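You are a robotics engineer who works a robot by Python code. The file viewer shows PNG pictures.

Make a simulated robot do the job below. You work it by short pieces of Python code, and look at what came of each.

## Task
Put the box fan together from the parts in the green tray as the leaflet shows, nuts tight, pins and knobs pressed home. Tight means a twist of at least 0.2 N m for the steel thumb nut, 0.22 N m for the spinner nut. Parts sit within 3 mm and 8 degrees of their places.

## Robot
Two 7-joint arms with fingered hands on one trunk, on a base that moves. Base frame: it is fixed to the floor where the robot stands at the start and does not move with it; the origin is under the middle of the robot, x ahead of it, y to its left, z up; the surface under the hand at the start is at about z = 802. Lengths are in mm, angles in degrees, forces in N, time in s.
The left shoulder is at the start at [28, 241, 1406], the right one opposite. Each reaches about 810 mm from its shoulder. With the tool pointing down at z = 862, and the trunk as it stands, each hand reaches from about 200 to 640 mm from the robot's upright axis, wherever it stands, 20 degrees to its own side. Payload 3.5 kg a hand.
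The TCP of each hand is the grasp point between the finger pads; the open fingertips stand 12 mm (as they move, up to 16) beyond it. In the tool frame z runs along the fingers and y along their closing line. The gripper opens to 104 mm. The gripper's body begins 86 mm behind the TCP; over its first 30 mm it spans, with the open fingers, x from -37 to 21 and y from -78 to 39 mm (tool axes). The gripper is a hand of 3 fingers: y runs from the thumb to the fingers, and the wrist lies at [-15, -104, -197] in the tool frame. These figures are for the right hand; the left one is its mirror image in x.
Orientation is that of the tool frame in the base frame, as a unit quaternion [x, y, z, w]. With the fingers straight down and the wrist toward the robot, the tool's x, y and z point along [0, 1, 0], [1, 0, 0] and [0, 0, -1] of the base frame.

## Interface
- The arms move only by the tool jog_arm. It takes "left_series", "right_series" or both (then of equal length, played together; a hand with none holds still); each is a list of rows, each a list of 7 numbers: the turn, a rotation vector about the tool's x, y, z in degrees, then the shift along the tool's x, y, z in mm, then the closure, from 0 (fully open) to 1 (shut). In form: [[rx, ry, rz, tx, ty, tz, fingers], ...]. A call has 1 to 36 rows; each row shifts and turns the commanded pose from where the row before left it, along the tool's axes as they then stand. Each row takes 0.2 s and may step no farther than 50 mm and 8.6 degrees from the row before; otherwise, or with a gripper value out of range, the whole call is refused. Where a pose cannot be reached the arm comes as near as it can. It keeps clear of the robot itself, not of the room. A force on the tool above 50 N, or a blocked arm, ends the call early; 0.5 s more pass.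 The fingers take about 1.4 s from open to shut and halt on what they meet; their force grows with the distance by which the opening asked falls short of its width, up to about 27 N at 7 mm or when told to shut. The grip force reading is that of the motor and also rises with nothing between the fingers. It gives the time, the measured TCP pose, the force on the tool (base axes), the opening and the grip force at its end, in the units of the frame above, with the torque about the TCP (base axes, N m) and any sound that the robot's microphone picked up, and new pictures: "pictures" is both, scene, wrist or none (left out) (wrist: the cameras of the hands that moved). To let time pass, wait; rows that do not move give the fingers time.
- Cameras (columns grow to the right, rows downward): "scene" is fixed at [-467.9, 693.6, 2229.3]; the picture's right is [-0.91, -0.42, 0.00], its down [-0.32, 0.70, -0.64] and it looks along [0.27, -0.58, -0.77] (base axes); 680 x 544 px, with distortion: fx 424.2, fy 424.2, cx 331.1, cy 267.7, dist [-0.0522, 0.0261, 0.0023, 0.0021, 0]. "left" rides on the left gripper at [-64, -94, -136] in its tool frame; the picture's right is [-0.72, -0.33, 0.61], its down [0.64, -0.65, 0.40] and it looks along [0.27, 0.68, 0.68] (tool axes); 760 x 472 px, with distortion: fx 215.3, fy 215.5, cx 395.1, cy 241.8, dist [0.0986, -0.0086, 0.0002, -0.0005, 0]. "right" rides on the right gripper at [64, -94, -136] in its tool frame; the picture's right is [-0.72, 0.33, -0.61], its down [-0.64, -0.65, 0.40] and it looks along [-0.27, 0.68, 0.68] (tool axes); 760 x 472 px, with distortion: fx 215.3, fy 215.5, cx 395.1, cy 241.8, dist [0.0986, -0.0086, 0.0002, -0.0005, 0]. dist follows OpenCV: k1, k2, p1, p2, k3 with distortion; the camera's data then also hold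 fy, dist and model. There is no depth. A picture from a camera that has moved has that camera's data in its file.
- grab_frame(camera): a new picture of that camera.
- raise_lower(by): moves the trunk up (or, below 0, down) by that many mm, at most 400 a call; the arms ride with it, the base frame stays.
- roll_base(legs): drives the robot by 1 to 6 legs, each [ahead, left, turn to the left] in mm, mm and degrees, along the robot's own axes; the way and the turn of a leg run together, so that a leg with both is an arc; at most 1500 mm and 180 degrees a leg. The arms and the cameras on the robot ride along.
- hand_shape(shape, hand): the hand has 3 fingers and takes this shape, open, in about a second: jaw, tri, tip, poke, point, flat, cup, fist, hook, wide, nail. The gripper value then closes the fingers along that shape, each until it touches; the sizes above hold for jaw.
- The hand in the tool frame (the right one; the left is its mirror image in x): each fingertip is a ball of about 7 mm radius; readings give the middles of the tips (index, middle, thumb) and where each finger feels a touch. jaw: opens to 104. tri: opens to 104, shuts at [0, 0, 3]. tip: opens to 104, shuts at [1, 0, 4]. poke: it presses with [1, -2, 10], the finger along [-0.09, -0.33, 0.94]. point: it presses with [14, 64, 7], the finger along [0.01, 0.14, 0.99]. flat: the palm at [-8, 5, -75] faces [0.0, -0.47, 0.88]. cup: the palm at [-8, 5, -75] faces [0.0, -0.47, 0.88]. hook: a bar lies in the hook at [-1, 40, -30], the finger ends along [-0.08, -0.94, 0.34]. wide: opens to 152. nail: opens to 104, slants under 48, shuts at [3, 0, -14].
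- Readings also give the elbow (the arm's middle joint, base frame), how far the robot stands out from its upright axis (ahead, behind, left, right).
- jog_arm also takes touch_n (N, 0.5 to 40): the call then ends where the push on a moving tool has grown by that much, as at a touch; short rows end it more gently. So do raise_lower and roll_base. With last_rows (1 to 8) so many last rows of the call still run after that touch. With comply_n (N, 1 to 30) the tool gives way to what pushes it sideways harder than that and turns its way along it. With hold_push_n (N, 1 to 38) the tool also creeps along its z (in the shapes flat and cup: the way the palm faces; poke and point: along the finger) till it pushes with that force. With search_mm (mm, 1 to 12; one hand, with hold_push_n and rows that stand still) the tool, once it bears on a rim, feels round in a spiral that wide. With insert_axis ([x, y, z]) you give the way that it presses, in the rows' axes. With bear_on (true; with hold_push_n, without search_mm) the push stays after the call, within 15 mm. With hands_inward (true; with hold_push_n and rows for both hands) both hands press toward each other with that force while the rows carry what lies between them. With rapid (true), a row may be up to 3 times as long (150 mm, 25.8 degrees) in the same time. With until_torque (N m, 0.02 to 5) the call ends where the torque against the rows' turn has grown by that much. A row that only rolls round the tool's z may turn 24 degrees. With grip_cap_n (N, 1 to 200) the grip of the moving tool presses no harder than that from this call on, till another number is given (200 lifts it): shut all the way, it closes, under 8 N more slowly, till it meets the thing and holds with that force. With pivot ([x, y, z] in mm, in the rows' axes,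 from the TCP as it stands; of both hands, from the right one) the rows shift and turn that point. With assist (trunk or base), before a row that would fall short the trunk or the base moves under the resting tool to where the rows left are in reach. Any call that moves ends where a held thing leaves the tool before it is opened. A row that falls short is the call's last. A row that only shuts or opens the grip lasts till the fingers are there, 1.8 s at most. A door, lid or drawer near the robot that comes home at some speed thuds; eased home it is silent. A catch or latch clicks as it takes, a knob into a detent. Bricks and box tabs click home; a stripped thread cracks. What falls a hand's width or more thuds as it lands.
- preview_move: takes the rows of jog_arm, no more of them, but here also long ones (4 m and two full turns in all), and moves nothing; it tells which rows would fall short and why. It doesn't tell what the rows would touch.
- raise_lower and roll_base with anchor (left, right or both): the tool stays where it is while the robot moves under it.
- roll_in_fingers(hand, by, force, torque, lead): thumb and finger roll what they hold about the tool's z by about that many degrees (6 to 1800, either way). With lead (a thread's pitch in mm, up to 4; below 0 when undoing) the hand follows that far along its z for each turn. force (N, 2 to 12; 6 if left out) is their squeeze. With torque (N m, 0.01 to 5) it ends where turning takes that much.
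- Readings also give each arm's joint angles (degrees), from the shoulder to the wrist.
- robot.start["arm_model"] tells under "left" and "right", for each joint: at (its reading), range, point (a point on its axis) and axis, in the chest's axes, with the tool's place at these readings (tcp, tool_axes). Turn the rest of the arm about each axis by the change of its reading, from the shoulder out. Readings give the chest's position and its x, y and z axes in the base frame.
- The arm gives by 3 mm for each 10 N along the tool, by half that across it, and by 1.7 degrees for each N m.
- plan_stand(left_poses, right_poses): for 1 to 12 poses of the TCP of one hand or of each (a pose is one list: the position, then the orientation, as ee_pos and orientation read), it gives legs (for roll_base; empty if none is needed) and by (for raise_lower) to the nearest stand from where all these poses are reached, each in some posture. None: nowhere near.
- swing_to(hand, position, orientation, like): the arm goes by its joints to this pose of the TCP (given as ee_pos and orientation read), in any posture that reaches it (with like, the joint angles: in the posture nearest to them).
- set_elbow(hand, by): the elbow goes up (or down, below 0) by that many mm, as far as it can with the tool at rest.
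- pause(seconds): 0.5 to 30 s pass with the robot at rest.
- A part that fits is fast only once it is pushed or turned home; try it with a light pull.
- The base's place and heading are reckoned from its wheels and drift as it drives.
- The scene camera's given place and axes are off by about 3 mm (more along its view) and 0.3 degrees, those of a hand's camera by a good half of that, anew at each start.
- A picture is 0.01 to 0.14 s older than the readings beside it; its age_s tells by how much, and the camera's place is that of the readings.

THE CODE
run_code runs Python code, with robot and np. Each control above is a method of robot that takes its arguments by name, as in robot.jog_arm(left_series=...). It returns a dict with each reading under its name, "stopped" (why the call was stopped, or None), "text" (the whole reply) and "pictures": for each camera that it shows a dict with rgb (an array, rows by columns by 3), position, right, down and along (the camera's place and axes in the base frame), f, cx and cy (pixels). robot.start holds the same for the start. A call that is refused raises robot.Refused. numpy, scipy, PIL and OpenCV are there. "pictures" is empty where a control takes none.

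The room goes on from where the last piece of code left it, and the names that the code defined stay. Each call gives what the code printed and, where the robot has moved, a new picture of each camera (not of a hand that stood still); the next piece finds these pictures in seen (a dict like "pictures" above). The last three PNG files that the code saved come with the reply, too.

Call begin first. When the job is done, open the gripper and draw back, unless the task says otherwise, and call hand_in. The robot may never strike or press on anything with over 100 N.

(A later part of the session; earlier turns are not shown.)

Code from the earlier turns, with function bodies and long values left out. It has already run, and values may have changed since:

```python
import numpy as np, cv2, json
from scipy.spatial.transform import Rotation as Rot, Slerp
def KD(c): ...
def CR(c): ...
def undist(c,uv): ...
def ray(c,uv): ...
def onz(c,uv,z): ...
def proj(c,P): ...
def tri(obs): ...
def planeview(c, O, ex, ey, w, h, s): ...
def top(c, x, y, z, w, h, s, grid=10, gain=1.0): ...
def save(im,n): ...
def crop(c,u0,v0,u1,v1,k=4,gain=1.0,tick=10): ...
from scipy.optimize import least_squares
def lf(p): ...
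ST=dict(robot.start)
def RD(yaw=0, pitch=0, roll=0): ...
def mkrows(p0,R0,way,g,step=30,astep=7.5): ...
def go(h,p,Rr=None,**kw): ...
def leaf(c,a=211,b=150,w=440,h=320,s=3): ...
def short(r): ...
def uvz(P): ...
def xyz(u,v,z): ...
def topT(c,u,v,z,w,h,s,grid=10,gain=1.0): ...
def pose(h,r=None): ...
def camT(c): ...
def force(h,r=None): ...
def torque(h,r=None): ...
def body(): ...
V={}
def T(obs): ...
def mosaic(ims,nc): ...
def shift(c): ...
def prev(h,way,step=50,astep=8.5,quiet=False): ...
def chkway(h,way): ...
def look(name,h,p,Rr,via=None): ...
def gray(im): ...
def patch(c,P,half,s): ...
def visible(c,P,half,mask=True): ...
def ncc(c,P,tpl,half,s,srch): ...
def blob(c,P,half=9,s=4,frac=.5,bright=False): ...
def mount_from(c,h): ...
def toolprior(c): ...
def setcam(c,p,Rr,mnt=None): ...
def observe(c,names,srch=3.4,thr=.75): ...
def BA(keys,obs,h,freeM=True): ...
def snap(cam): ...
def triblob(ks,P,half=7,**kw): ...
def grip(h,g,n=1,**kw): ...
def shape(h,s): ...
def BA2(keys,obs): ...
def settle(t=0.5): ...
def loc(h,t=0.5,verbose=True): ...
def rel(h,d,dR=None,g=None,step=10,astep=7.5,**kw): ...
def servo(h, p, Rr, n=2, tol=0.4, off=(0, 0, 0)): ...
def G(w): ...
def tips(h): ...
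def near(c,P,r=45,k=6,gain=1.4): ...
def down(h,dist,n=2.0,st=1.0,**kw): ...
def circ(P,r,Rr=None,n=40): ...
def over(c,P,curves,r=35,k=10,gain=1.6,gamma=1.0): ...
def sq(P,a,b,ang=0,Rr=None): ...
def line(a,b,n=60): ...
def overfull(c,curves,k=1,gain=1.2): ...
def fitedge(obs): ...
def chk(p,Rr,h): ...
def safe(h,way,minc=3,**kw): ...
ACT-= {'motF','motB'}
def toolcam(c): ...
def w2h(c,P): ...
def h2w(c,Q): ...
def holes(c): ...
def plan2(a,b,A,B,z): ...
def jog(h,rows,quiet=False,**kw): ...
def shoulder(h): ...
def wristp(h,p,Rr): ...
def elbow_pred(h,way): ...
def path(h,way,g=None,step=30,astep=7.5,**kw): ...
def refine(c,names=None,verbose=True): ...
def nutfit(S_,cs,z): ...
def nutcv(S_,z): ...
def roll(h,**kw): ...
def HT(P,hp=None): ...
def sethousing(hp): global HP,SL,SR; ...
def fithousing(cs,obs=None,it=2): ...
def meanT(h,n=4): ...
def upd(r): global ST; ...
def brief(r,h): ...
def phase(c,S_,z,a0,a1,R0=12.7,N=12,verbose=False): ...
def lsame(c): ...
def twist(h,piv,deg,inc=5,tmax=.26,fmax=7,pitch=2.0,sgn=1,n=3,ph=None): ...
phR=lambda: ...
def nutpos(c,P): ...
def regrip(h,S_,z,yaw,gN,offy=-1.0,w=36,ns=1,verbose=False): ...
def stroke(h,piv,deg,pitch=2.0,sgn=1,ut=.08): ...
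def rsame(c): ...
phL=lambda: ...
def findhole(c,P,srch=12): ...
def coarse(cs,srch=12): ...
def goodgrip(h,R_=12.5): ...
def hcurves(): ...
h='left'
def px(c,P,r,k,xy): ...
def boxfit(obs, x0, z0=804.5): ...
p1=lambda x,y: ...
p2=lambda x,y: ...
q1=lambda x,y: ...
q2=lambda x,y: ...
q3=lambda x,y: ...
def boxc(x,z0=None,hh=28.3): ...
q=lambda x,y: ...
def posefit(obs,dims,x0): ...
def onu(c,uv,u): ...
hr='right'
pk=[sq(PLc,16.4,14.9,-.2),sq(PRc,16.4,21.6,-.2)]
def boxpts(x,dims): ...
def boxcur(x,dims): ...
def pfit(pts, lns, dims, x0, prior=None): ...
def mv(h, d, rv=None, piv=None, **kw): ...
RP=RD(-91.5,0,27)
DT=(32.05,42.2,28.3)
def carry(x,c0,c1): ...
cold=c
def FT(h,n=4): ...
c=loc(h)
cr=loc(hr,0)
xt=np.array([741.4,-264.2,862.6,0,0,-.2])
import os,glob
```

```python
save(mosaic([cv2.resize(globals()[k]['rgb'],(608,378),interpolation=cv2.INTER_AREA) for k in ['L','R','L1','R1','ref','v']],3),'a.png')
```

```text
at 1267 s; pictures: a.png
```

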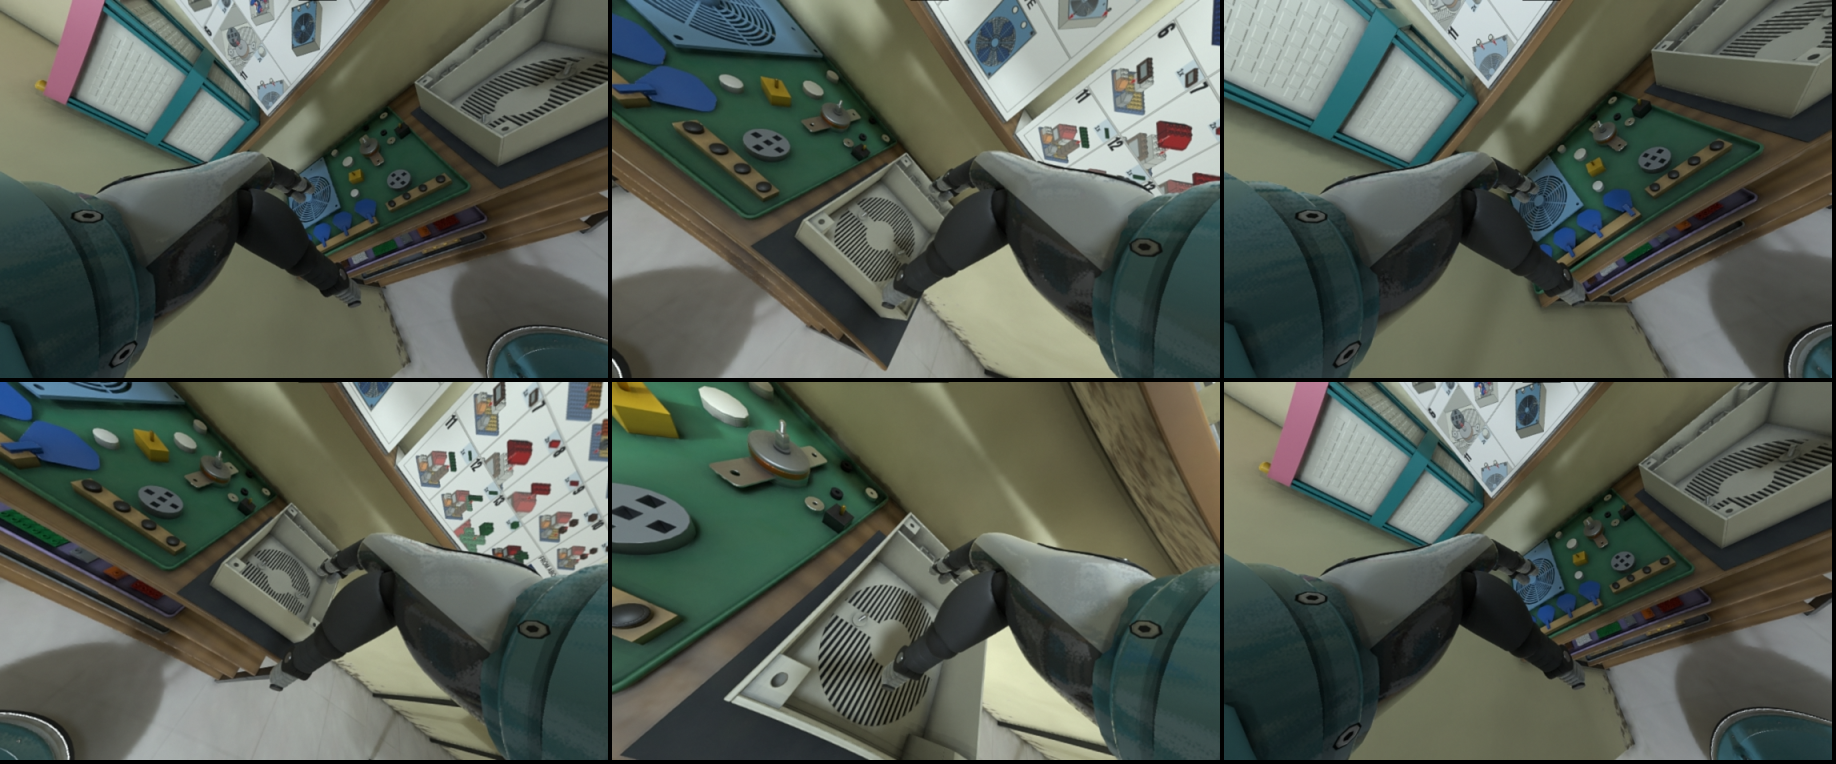

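```python
safe(h,[((650,-150,950),RD(-60,0,10)),((640,-20,940),RD(-30))])
upd(robot.set_elbow(hand='left',by=-70));brief(ST,h)
look('hb1','left',(655,110,880),RD(-10))
look('hb2','left',(660,70,880),RD(-55))
HUBc=np.array([596.7,57.2,826.8])
save(mosaic([top(V[k],596.7,57.2,826.8,80,80,10,10,1.5) for k in ('hb1','hb2')],2),'a.png')
```

```text
t1269.2 left p [637.9 -19.3 940.6] yaw -30.0 z [-0.001, 0.004, -1.0] F [-1.1 -0.7  0.1] T [0.01 0.01 0.01] w 45.7 gf 0.1 el [ 517.  319. 1095.]  
t1270.2 left p [638.3 -19.7 941. ] yaw -30.0 z [-0.005, 0.007, -1.0] F [-0.2 -0.4  0.5] T [ 0.01  0.   -0.01] w 45.7 gf 0.2 el [ 496.  292. 1030.]  
t1273.3 left p [655.5 109.  878.2] yaw -10.1 z [0.007, -0.001, -1.0] F [-0.2  0.2  0.2] T [0.   0.03 0.  ] w 45.7 gf 0.0 el [405. 359. 980.]  
t1277.3 left p [659.9  70.4 882.8] yaw -54.9 z [0.0, 0.0, -1.0] F [ 0.6  0.5 -0.2] T [ 0.04 -0.02 -0.02] w 45.7 gf 0.0 el [418. 335. 976.]
at 1278 s; pictures: scene, left, a.png
```

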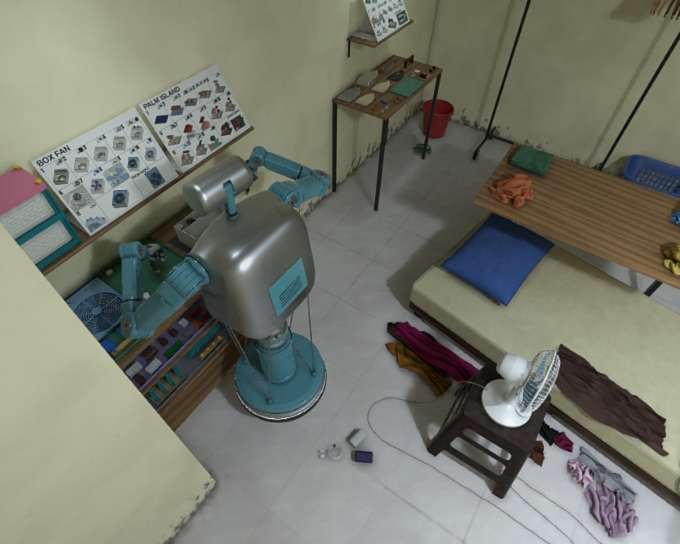

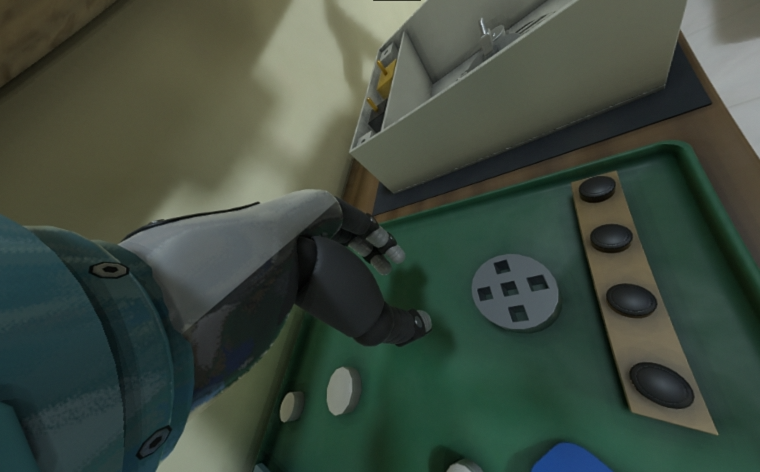

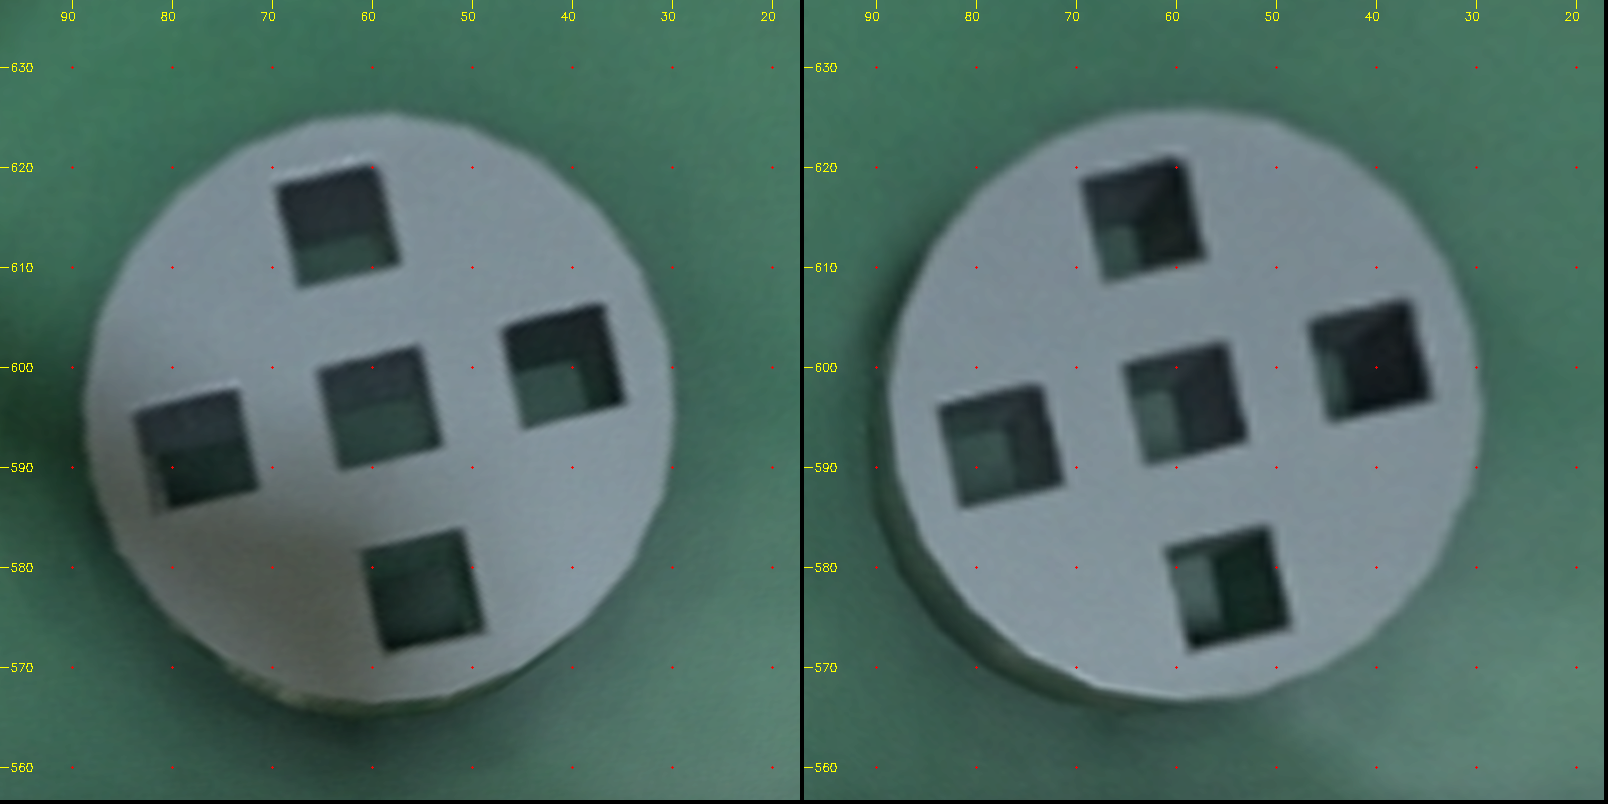

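```python
a,b=V['hb1'],V['hb2']
save(mosaic([overfull(a,[],1,1.5),top(a,550,45,835,200,90,4,10,1.5),top(b,550,45,835,200,90,4,10,1.5)],1),'a.png')
SH=HT([633,-221.15,866.5]);print(SH)
cr=loc(hr,0)
cv=[sq(SH,5,5,-.2),sq(SH-[0,0,22],5,5,-.2),circ(SH,4),circ(SH+[0,0,15],4)]
save(mosaic([over(cr,SH,cv,30,12,1.6),over(V['pk1'],SH,cv,45,8,1.6)],2),'b.png')
```

```text
[ 602.23 -224.49  866.5 ]
  refine n=8 med 0.38 corr [ 0.29 -0.2  -0.73  0.02  0.02 -0.04] tool [ 629.76 -419.15  950.5 ]
at 1278 s; pictures: a.png, b.png
```

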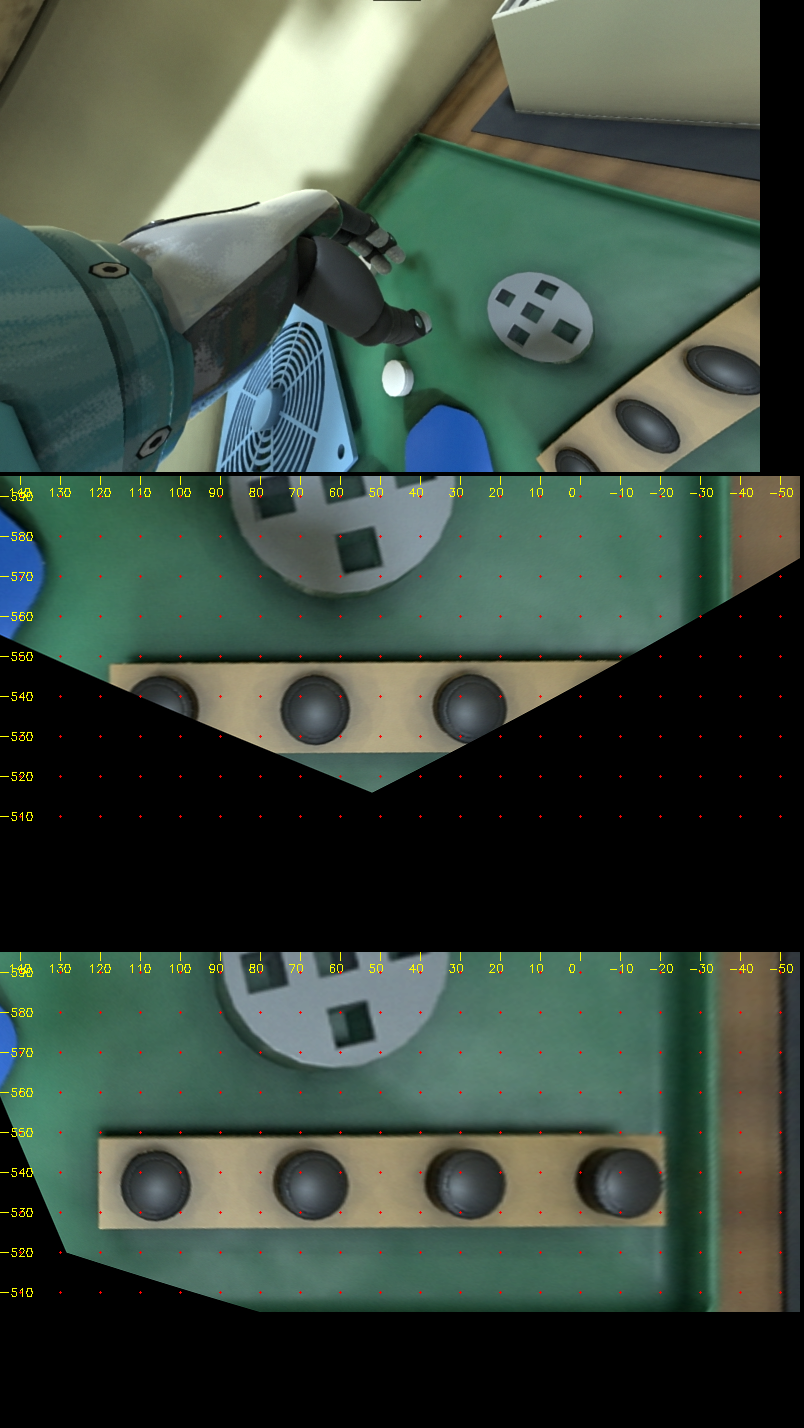

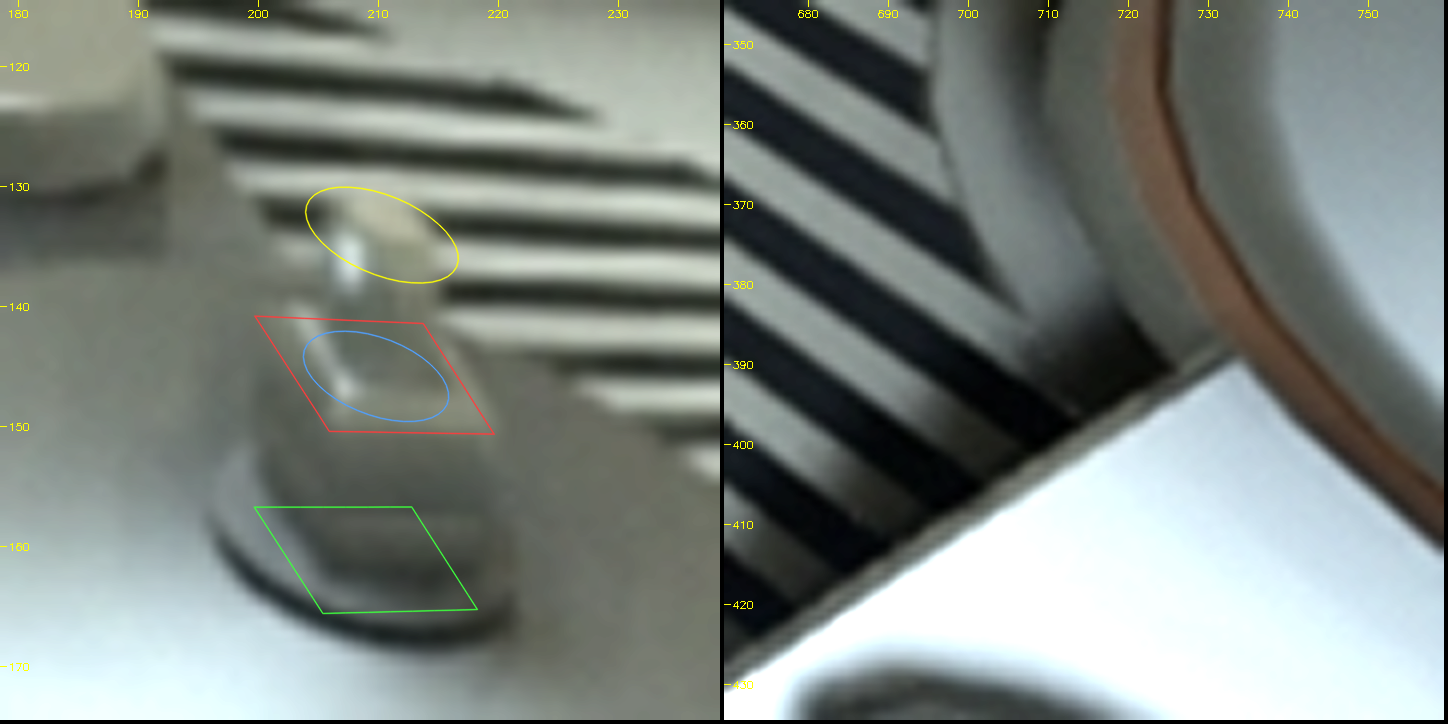

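```python
ACT.discard('hub')
shape(h,'tri');grip(h,G(74),2)
Rr=RD(-50)
safe(h,[((596.1,59.1,865),Rr)])
safe(h,[((596.1,59.1,822),Rr)],step=4,touch_n=2.5)
grip(h,1.0,3,grip_cap_n=7);tips(h)
grip(h,1.0,2,grip_cap_n=13);tips(h)
rel(h,[0,0,25],step=6)
c=snap(h)
p,R_=c['tool']
save(top(c,p[0],p[1],p[2]+4.8,80,80,10,10,1.8),'a.png')
```

```text
t1280.0 left p [660.   70.5 882.8] yaw -54.9 z [0.002, 0.001, -1.0] F [ 0.1 -0.1 -0. ] T [ 0.03 -0.06  0.01] w 73.9 gf 0.0 el [418. 335. 976.]  
t1281.5 left p [596.3  60.  864.7] yaw -50.1 z [-0.003, -0.004, -1.0] F [-0.9  0.1 -0.6] T [ 0.02 -0.02  0.02] w 73.9 gf 0.1 el [372. 347. 957.]  
t1284.1 left p [596.   57.4 820.8] yaw -50.2 z [-0.001, 0.002, -1.0] F [ 1.7 -0.2 -0.4] T [-0.01  0.02  0.  ] w 73.9 gf 0.1 el [357. 345. 948.]  
t1285.8 left p [596.2  57.3 821.1] yaw -50.2 z [0.002, 0.001, -1.0] F [ 0.1 -0.1 -0. ] T [-0.01 -0.02  0.02] w 53.5 gf 7.0 el [357. 345. 948.] touch [[-7.2, 28.6, 3.8], [8.0, 29.6, 4.0], [0.0, -30.7, 2.4]] 
  tips [[-9.0, 33.7, 3.6], [8.4, 34.2, 4.7], [-0.1, -35.4, 2.9]]
t1286.4 left p [596.1  57.4 820.9] yaw -50.2 z [0.002, 0.001, -1.0] F [ 0.2 -0.   0.1] T [-0.03 -0.03  0.01] w 52.5 gf 12.8 el [357. 345. 948.] touch [[-7.0, 29.6, 3.5], [8.3, 28.8, 3.6], [-1.0, -30.0, 2.8]] 
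  tips [[-7.6, 33.1, 4.2], [9.0, 33.1, 4.0], [-0.7, -35.1, 2.8]]
t1287.7 left p [597.3  57.9 846. ] yaw -50.2 z [0.002, 0.001, -1.0] F [-0.7 -0.5 -0.7] T [0.03 0.03 0.04] w 52.1 gf 13.3 el [366. 347. 951.] touch [[-7.3, 29.0, 3.6], [8.2, 28.7, 4.6], [-0.9, -29.6, 2.8]]
at 1288 s; pictures: scene, left, a.png
```

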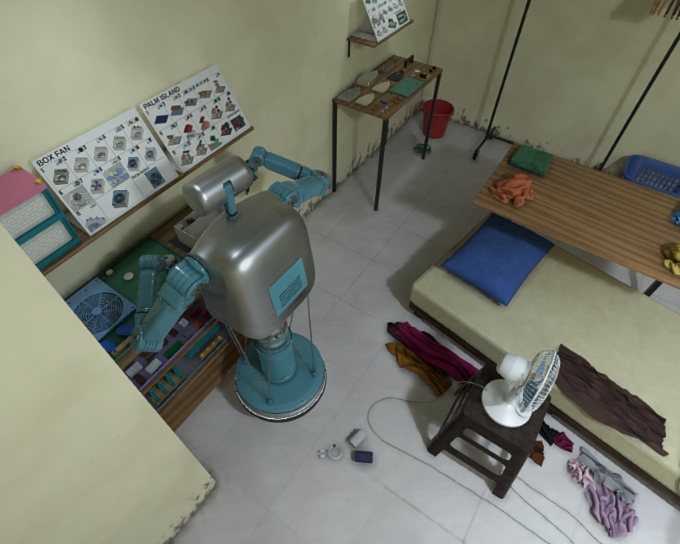

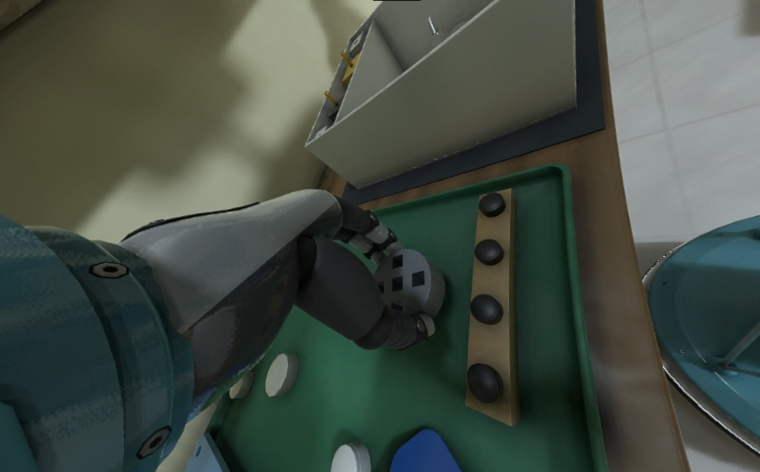

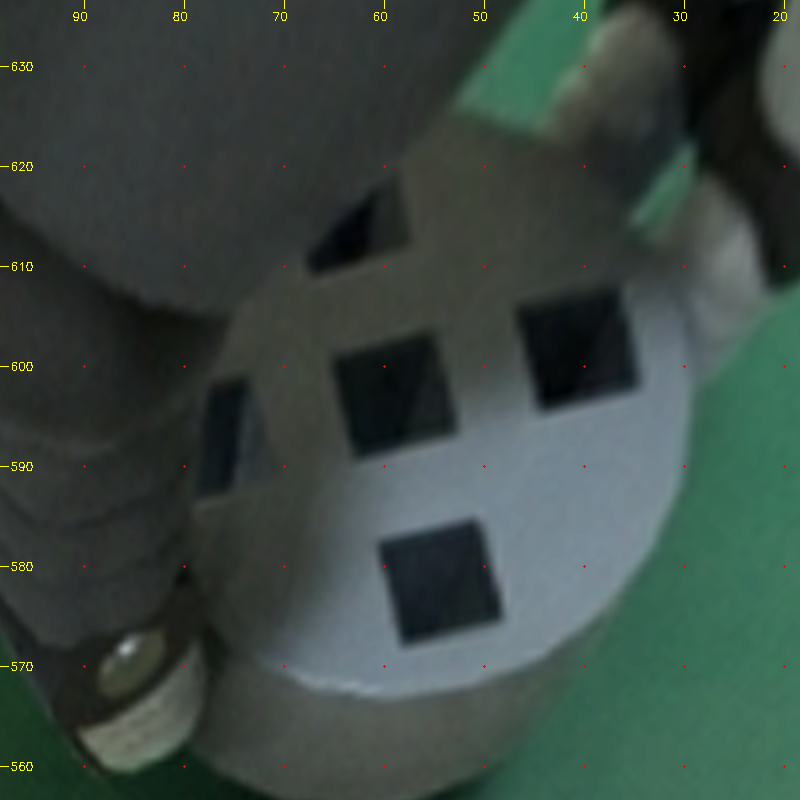

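```python
RH=RD(-64.5)
safe(h,[((600,50,935),RD(-50)),((602,-150,940),RH),((602,-225,935),RH)],step=25)
safe(h,[((602.6,-225.3,903),RH)],step=4,touch_n=2)
c=loc(h);cr=loc(hr,0)
p,R_=c['tool']
def hubcur(x):
    Rb=Rot.from_rotvec(np.radians(x[3:]));P=x[:3]
    return [sq(P+Rb.apply(o),5.3,5.3,0,Rb) for o in ([0,0,0],[18.9,0,0],[-18.9,0,0],[0,18.9,0],[0,-18.9,0])]+[circ(P,29.5,Rb),circ(P+Rb.apply([0,0,-22.3]),29.5,Rb)]
xh=np.r_[p+[-.5,1.3,5.9],0,0,0]
save(mosaic([over(c,xh[:3],hubcur(xh),45,9,1.8,.8),over(cr,xh[:3]-[0,0,12],hubcur(xh),60,7,1.8,.8)],2),'a.png')
```

```text
t1294.9 left p [ 602.1 -224.2  934.9] yaw -64.3 z [0.001, 0.003, -1.0] F [ 0.1 -0.6 -0.3] T [ 0.   -0.02  0.01] w 52.2 gf 13.5 el [ 518.  132. 1030.] touch [[-7.1, 29.8, 3.8], [7.9, 28.7, 3.8], [-1.3, -30.4, 3.0]] 
t1296.9 left p [ 602.2 -224.6  902.5] yaw -64.2 z [-0.004, -0.001, -1.0] F [ 0.4  0.1 -0.9] T [0.05 0.02 0.04] w 52.0 gf 13.0 el [ 533.  148. 1050.] touch [[-7.4, 29.4, 3.4], [7.7, 29.5, 4.5], [1.1, -30.2, 3.1]] 
  refine n=7 med 0.24 corr [ 0.23  0.3   0.3  -0.02  0.3  -0.06] tool [ 601.9  -224.37  903.12]
  refine n=6 med 0.24 corr [ 0.32 -0.25 -0.56 -0.05 -0.02 -0.04] tool [ 629.84 -419.19  950.68]
at 1297 s; pictures: scene, left, a.png
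```

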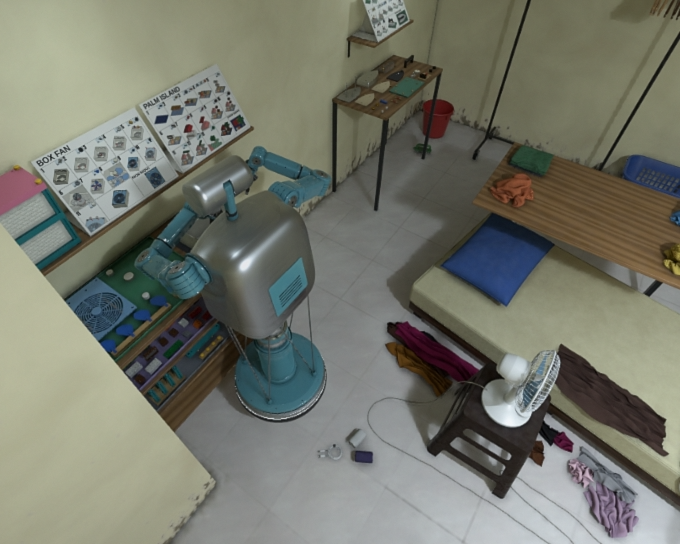

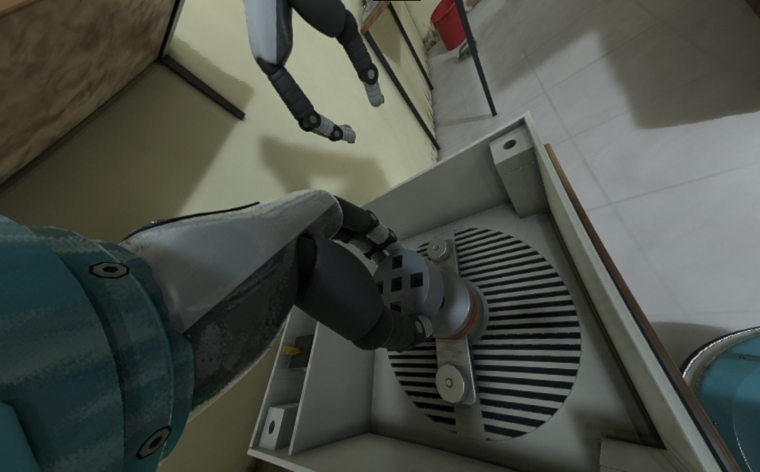

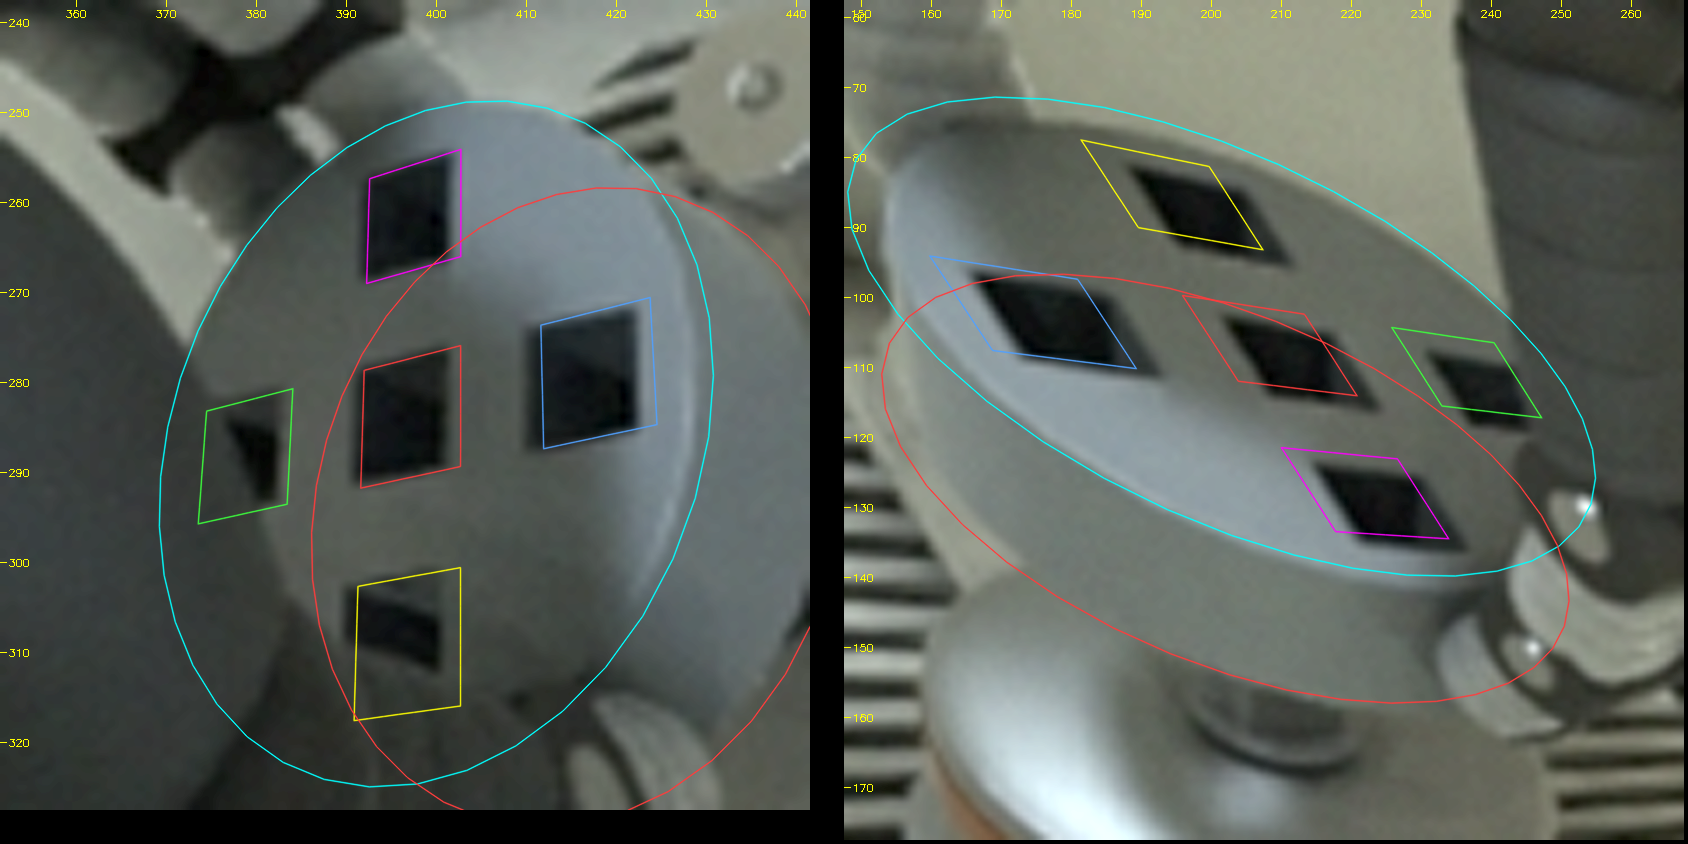

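```python
def ptfit(obs,x0):
    def res(x):
        Rb=Rot.from_rotvec(np.radians(x[3:]))
        return np.concatenate([proj(c,x[:3]+Rb.apply(q))-np.array(uv) for c,q,uv in obs])
    s=least_squares(res,np.array(x0,float));print('pos',np.round(s.x[:3],2),'rot',np.round(s.x[3:],2),'rms %.2f'%np.sqrt(np.mean(s.fun**2)));return s.x
r_=18.9
ob=[(c,(0,0,0),(396.1,284.3)),(c,(0,-r_,0),(396.7,261.9)),(c,(-r_,0,0),(416.3,279.5)),(cr,(0,0,0),(213.2,109.6)),(cr,(-r_,0,0),(179.4,104.1)),(cr,(0,r_,0),(200,88.6)),(cr,(0,-r_,0),(225.7,130.1))]
xh=ptfit(ob,xh)
print('bottom',xh[:3]+Rot.from_rotvec(np.radians(xh[3:])).apply([0,0,-22.3]))
cv=[sq(SH,5,5,-.2),sq(SH-[0,0,20],5,5,-.2),circ(SH,3),circ(SH+[0,0,16],3)]
save(mosaic([over(cold,SH,cv,60,7,1.6),over(c,xh[:3],hubcur(xh),45,9,1.8,.8)],2),'a.png')
```

```text
pos [ 603.74 -223.68  907.6 ] rot [-0.13  1.08 -1.39] rms 0.26
bottom [ 603.31 -223.72  885.3 ]
at 1297 s; pictures: a.png
```

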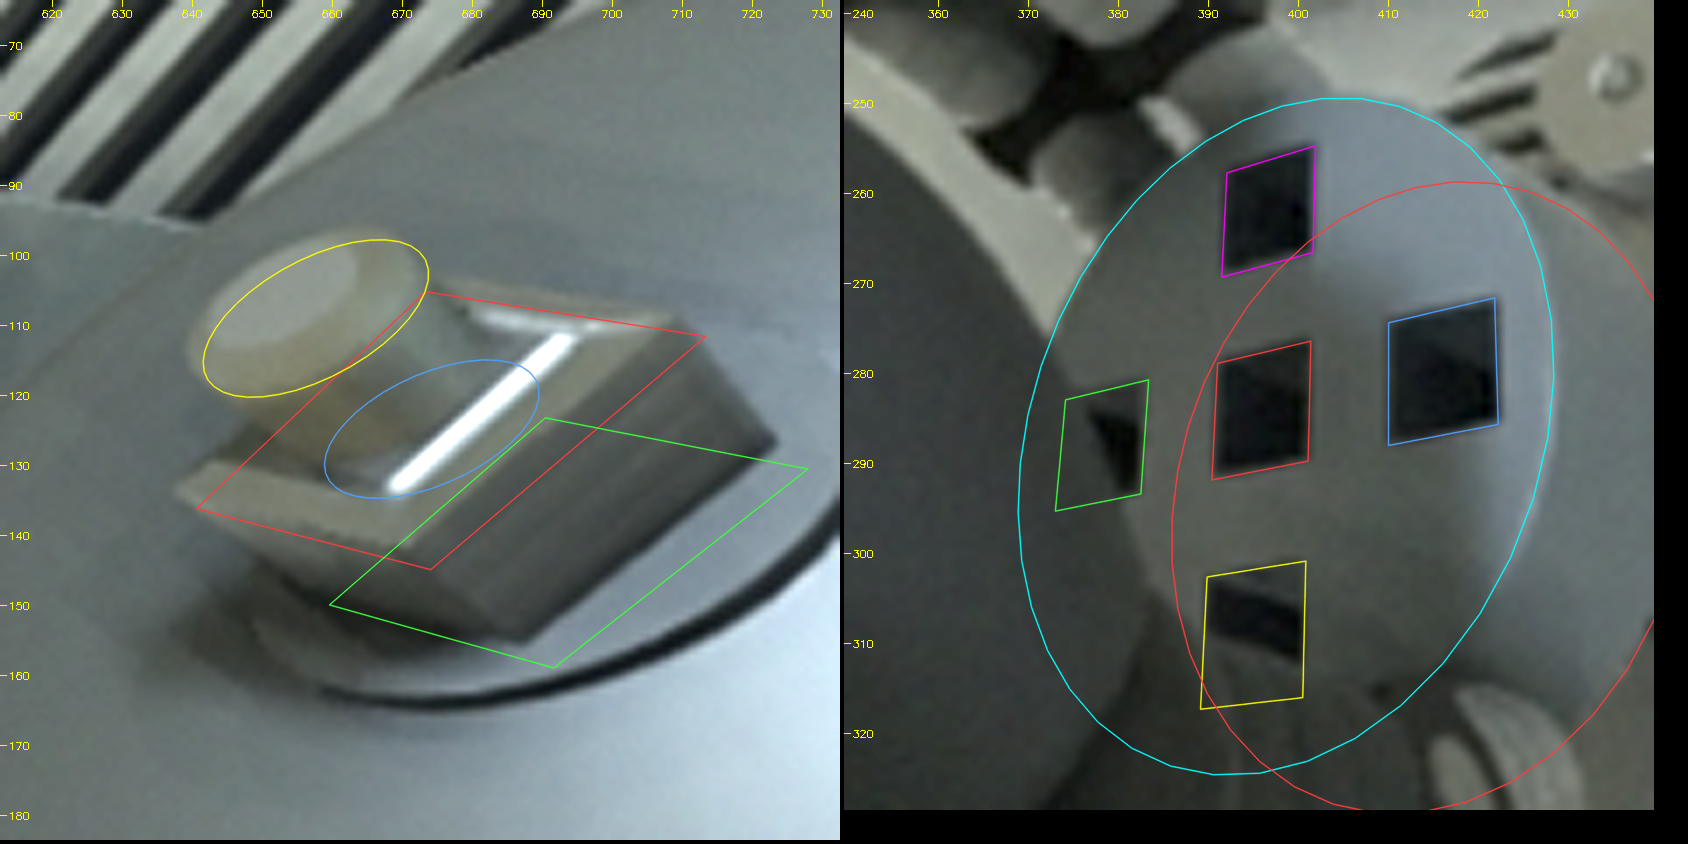

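```python
bt=xh[:3]+Rot.from_rotvec(np.radians(xh[3:])).apply([0,0,-22.3])
mv(h,[602.5-bt[0],-224.6-bt[1],-10],[.1,-1.0,1.2],bt,step=2,touch_n=2)
cold=c;c=loc(h);xh=carry(xh,cold,c);print(xh)
bt=xh[:3]+Rot.from_rotvec(np.radians(xh[3:])).apply([0,0,-22.3]);print(bt)
mv(h,[602.5-bt[0],-224.6-bt[1],0],quiet=True)
down(h,32,2.5,1.0)
cold=c;c=loc(h);xh=carry(xh,cold,c);print(xh);cr=loc(hr,0)
save(mosaic([over(c,xh[:3],hubcur(xh),45,9,1.8,.8),over(cr,xh[:3]-[0,0,12],hubcur(xh),60,7,1.8,.8)],2),'a.png')
```

```text
t1299.0 left p [ 601.4 -226.4  891.9] yaw -63.3 z [0.013, 0.0, -1.0] F [-0.5 -0.2 -0.6] T [-0.03 -0.02  0.  ] w 51.9 gf 12.8 el [ 528.  148. 1042.] touch [[-7.2, 28.7, 3.4], [8.6, 29.0, 3.8], [0.3, -30.5, 2.6]] 
  refine n=7 med 0.20 corr [-0.85  0.56  0.25 -0.02  0.28 -0.12] tool [ 600.58 -225.54  892.35]
[ 602.32 -224.84  896.87    0.15    0.01   -0.34]
[ 602.32 -224.78  874.57]
t1306.1 left p [ 601.1 -225.3  865.6] yaw -63.3 z [0.013, 0.0, -1.0] F [ 0.7  0.5 -0.2] T [0.02 0.   0.02] w 52.3 gf 13.0 el [ 520.  151. 1031.] touch [[-7.0, 29.0, 4.2], [7.6, 29.5, 4.1], [0.7, -30.3, 2.5]] STOP:stopped in row 29 (left hand): the force on the tool changed by as much as was asked; the commanded pose now l
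  refine n=8 med 0.25 corr [-0.45 -0.06  0.33 -0.02  0.29 -0.13] tool [ 600.97 -225.36  866.5 ]
[ 602.7  -224.66  871.02    0.11   -0.1    -0.33]
  refine n=6 med 0.32 corr [ 0.28 -0.04 -1.23 -0.06  0.03 -0.02] tool [ 629.74 -418.99  950.01]
at 1307 s; pictures: scene, left, a.png
```

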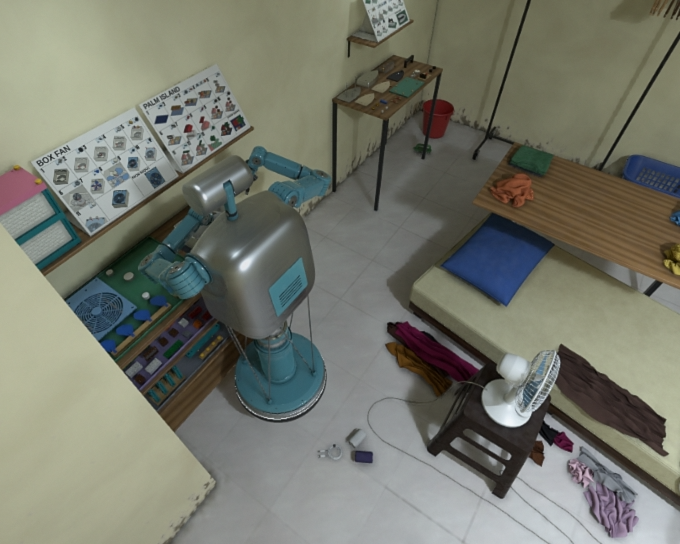

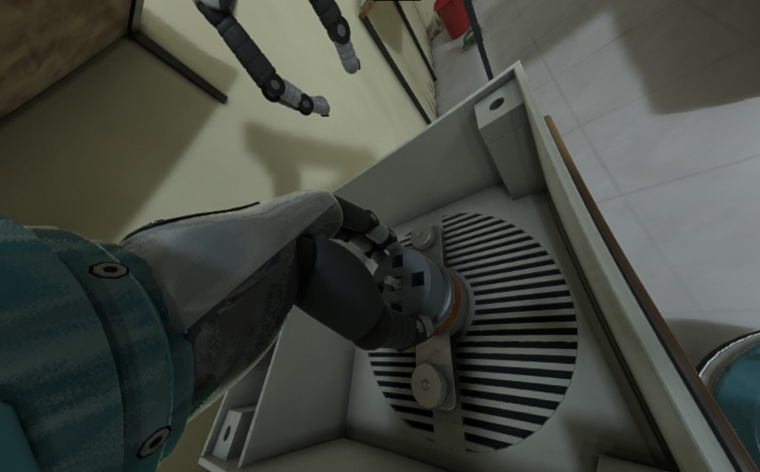

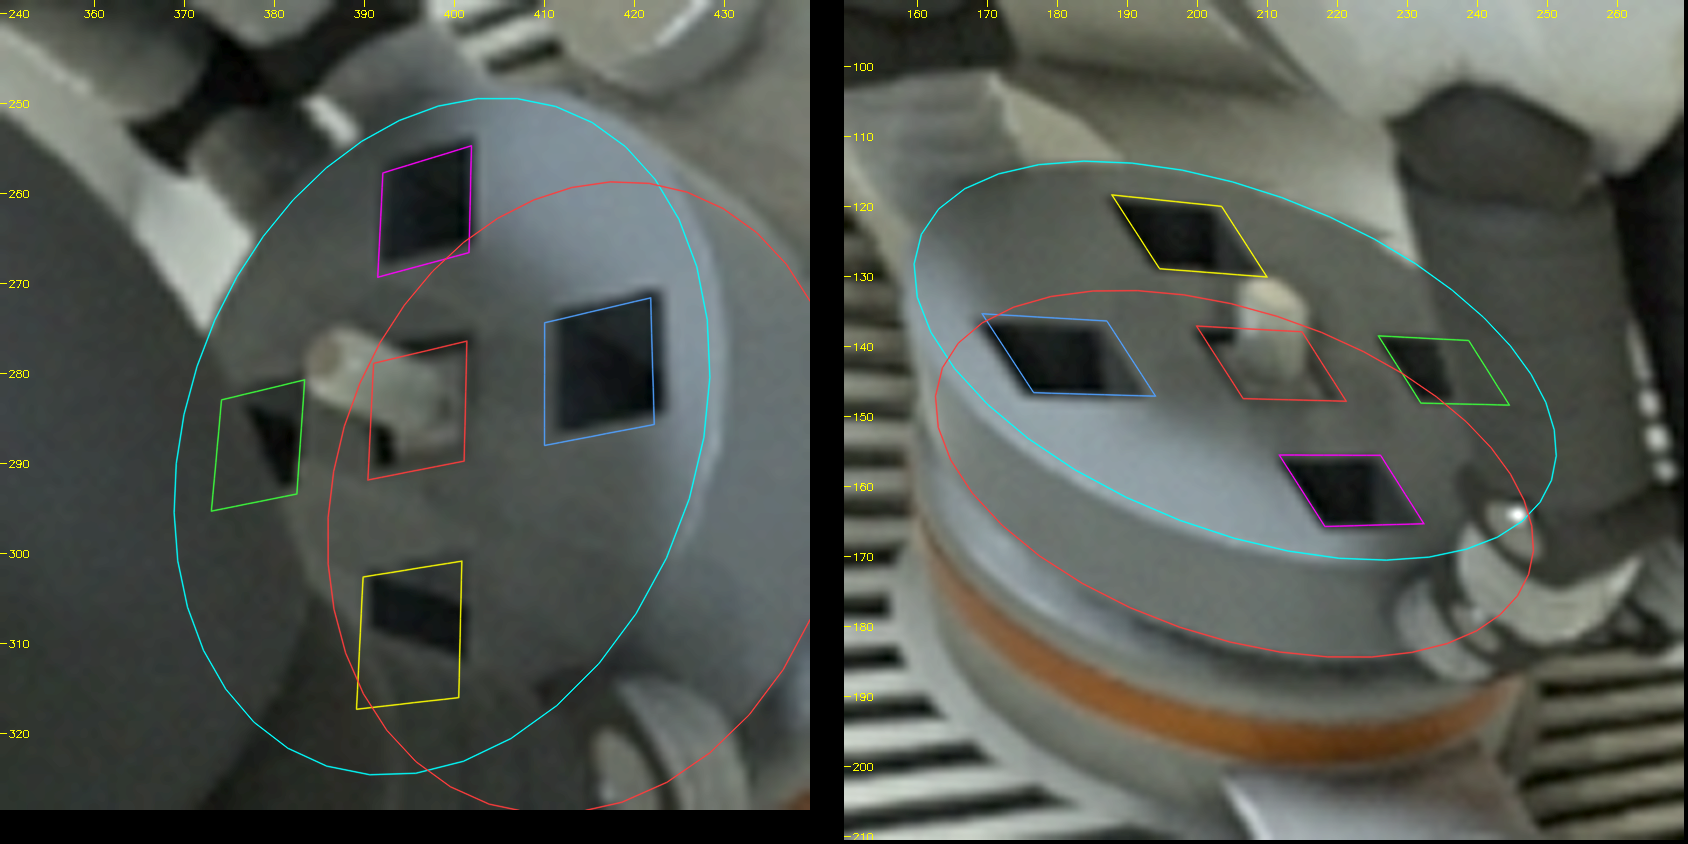

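```python
for i in range(4):
    r=rel(h,[0,0,-1.0],quiet=True);r=grip(h,1.0,3,quiet=True);brief(r,h)
    if force(h,r)[2]>6: break
rel(h,[0,0,2],quiet=True)
grip(h,G(72),2)
safe(h,[((602,-225,935),RH)],step=10)
c=loc(h);cr=loc(hr,0);V['hubL']=c;V['hubR']=cr
save(mosaic([top(c,602.5,-224.6,870.7,80,80,10,10,1.8),top(cr,602.5,-224.6,870.7,80,80,10,10,1.8)],2),'a.png')
```

```text
t1307.6 left p [ 601.2 -225.4  865.5] yaw -63.3 z [0.017, -0.001, -1.0] F [-0.1 -0.1  1. ] T [ 0.   -0.01 -0.02] w 52.2 gf 13.3 el [ 520.  151. 1031.] touch [[-6.7, 29.1, 4.5], [7.6, 28.9, 3.0], [-1.2, -30.3, 3.1]] 
t1308.8 left p [ 601.2 -225.4  865.3] yaw -63.3 z [0.015, -0.001, -1.0] F [0.1 0.5 4.1] T [0.04 0.02 0.03] w 52.2 gf 13.1 el [ 520.  151. 1031.] touch [[-7.8, 29.0, 3.7], [6.6, 29.1, 3.1], [-0.9, -30.4, 2.9]] 
t1310.0 left p [ 601.2 -225.6  865.2] yaw -63.3 z [0.017, -0.001, -1.0] F [0.2 0.3 6.5] T [ 0.07  0.01 -0.02] w 52.2 gf 13.1 el [ 520.  148. 1031.] touch [[-6.8, 29.5, 4.2], [8.3, 29.6, 4.0], [-0.6, -30.0, 3.4]] 
t1311.9 left p [ 601.8 -225.6  864.9] yaw -63.3 z [0.015, -0.001, -1.0] F [0.  0.1 1. ] T [-0.03  0.    0.01] w 71.5 gf 0.0 el [ 523.  148. 1031.]  
t1314.0 left p [ 602.5 -224.4  935.3] yaw -64.2 z [0.005, 0.004, -1.0] F [ 1.  -0.7  0.9] T [ 0.04 -0.    0.03] w 71.5 gf 0.1 el [ 543.  150. 1078.]  
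  refine n=9 med 0.26 corr [-0.25 -0.29 -0.09 -0.01  0.06 -0.01] tool [ 602.14 -224.79  935.91]
  refine n=5 med 0.11 corr [ 0.37 -0.33 -0.46 -0.03 -0.   -0.03] tool [ 629.89 -419.27  950.85]
at 1314 s; pictures: scene, left, a.png
```

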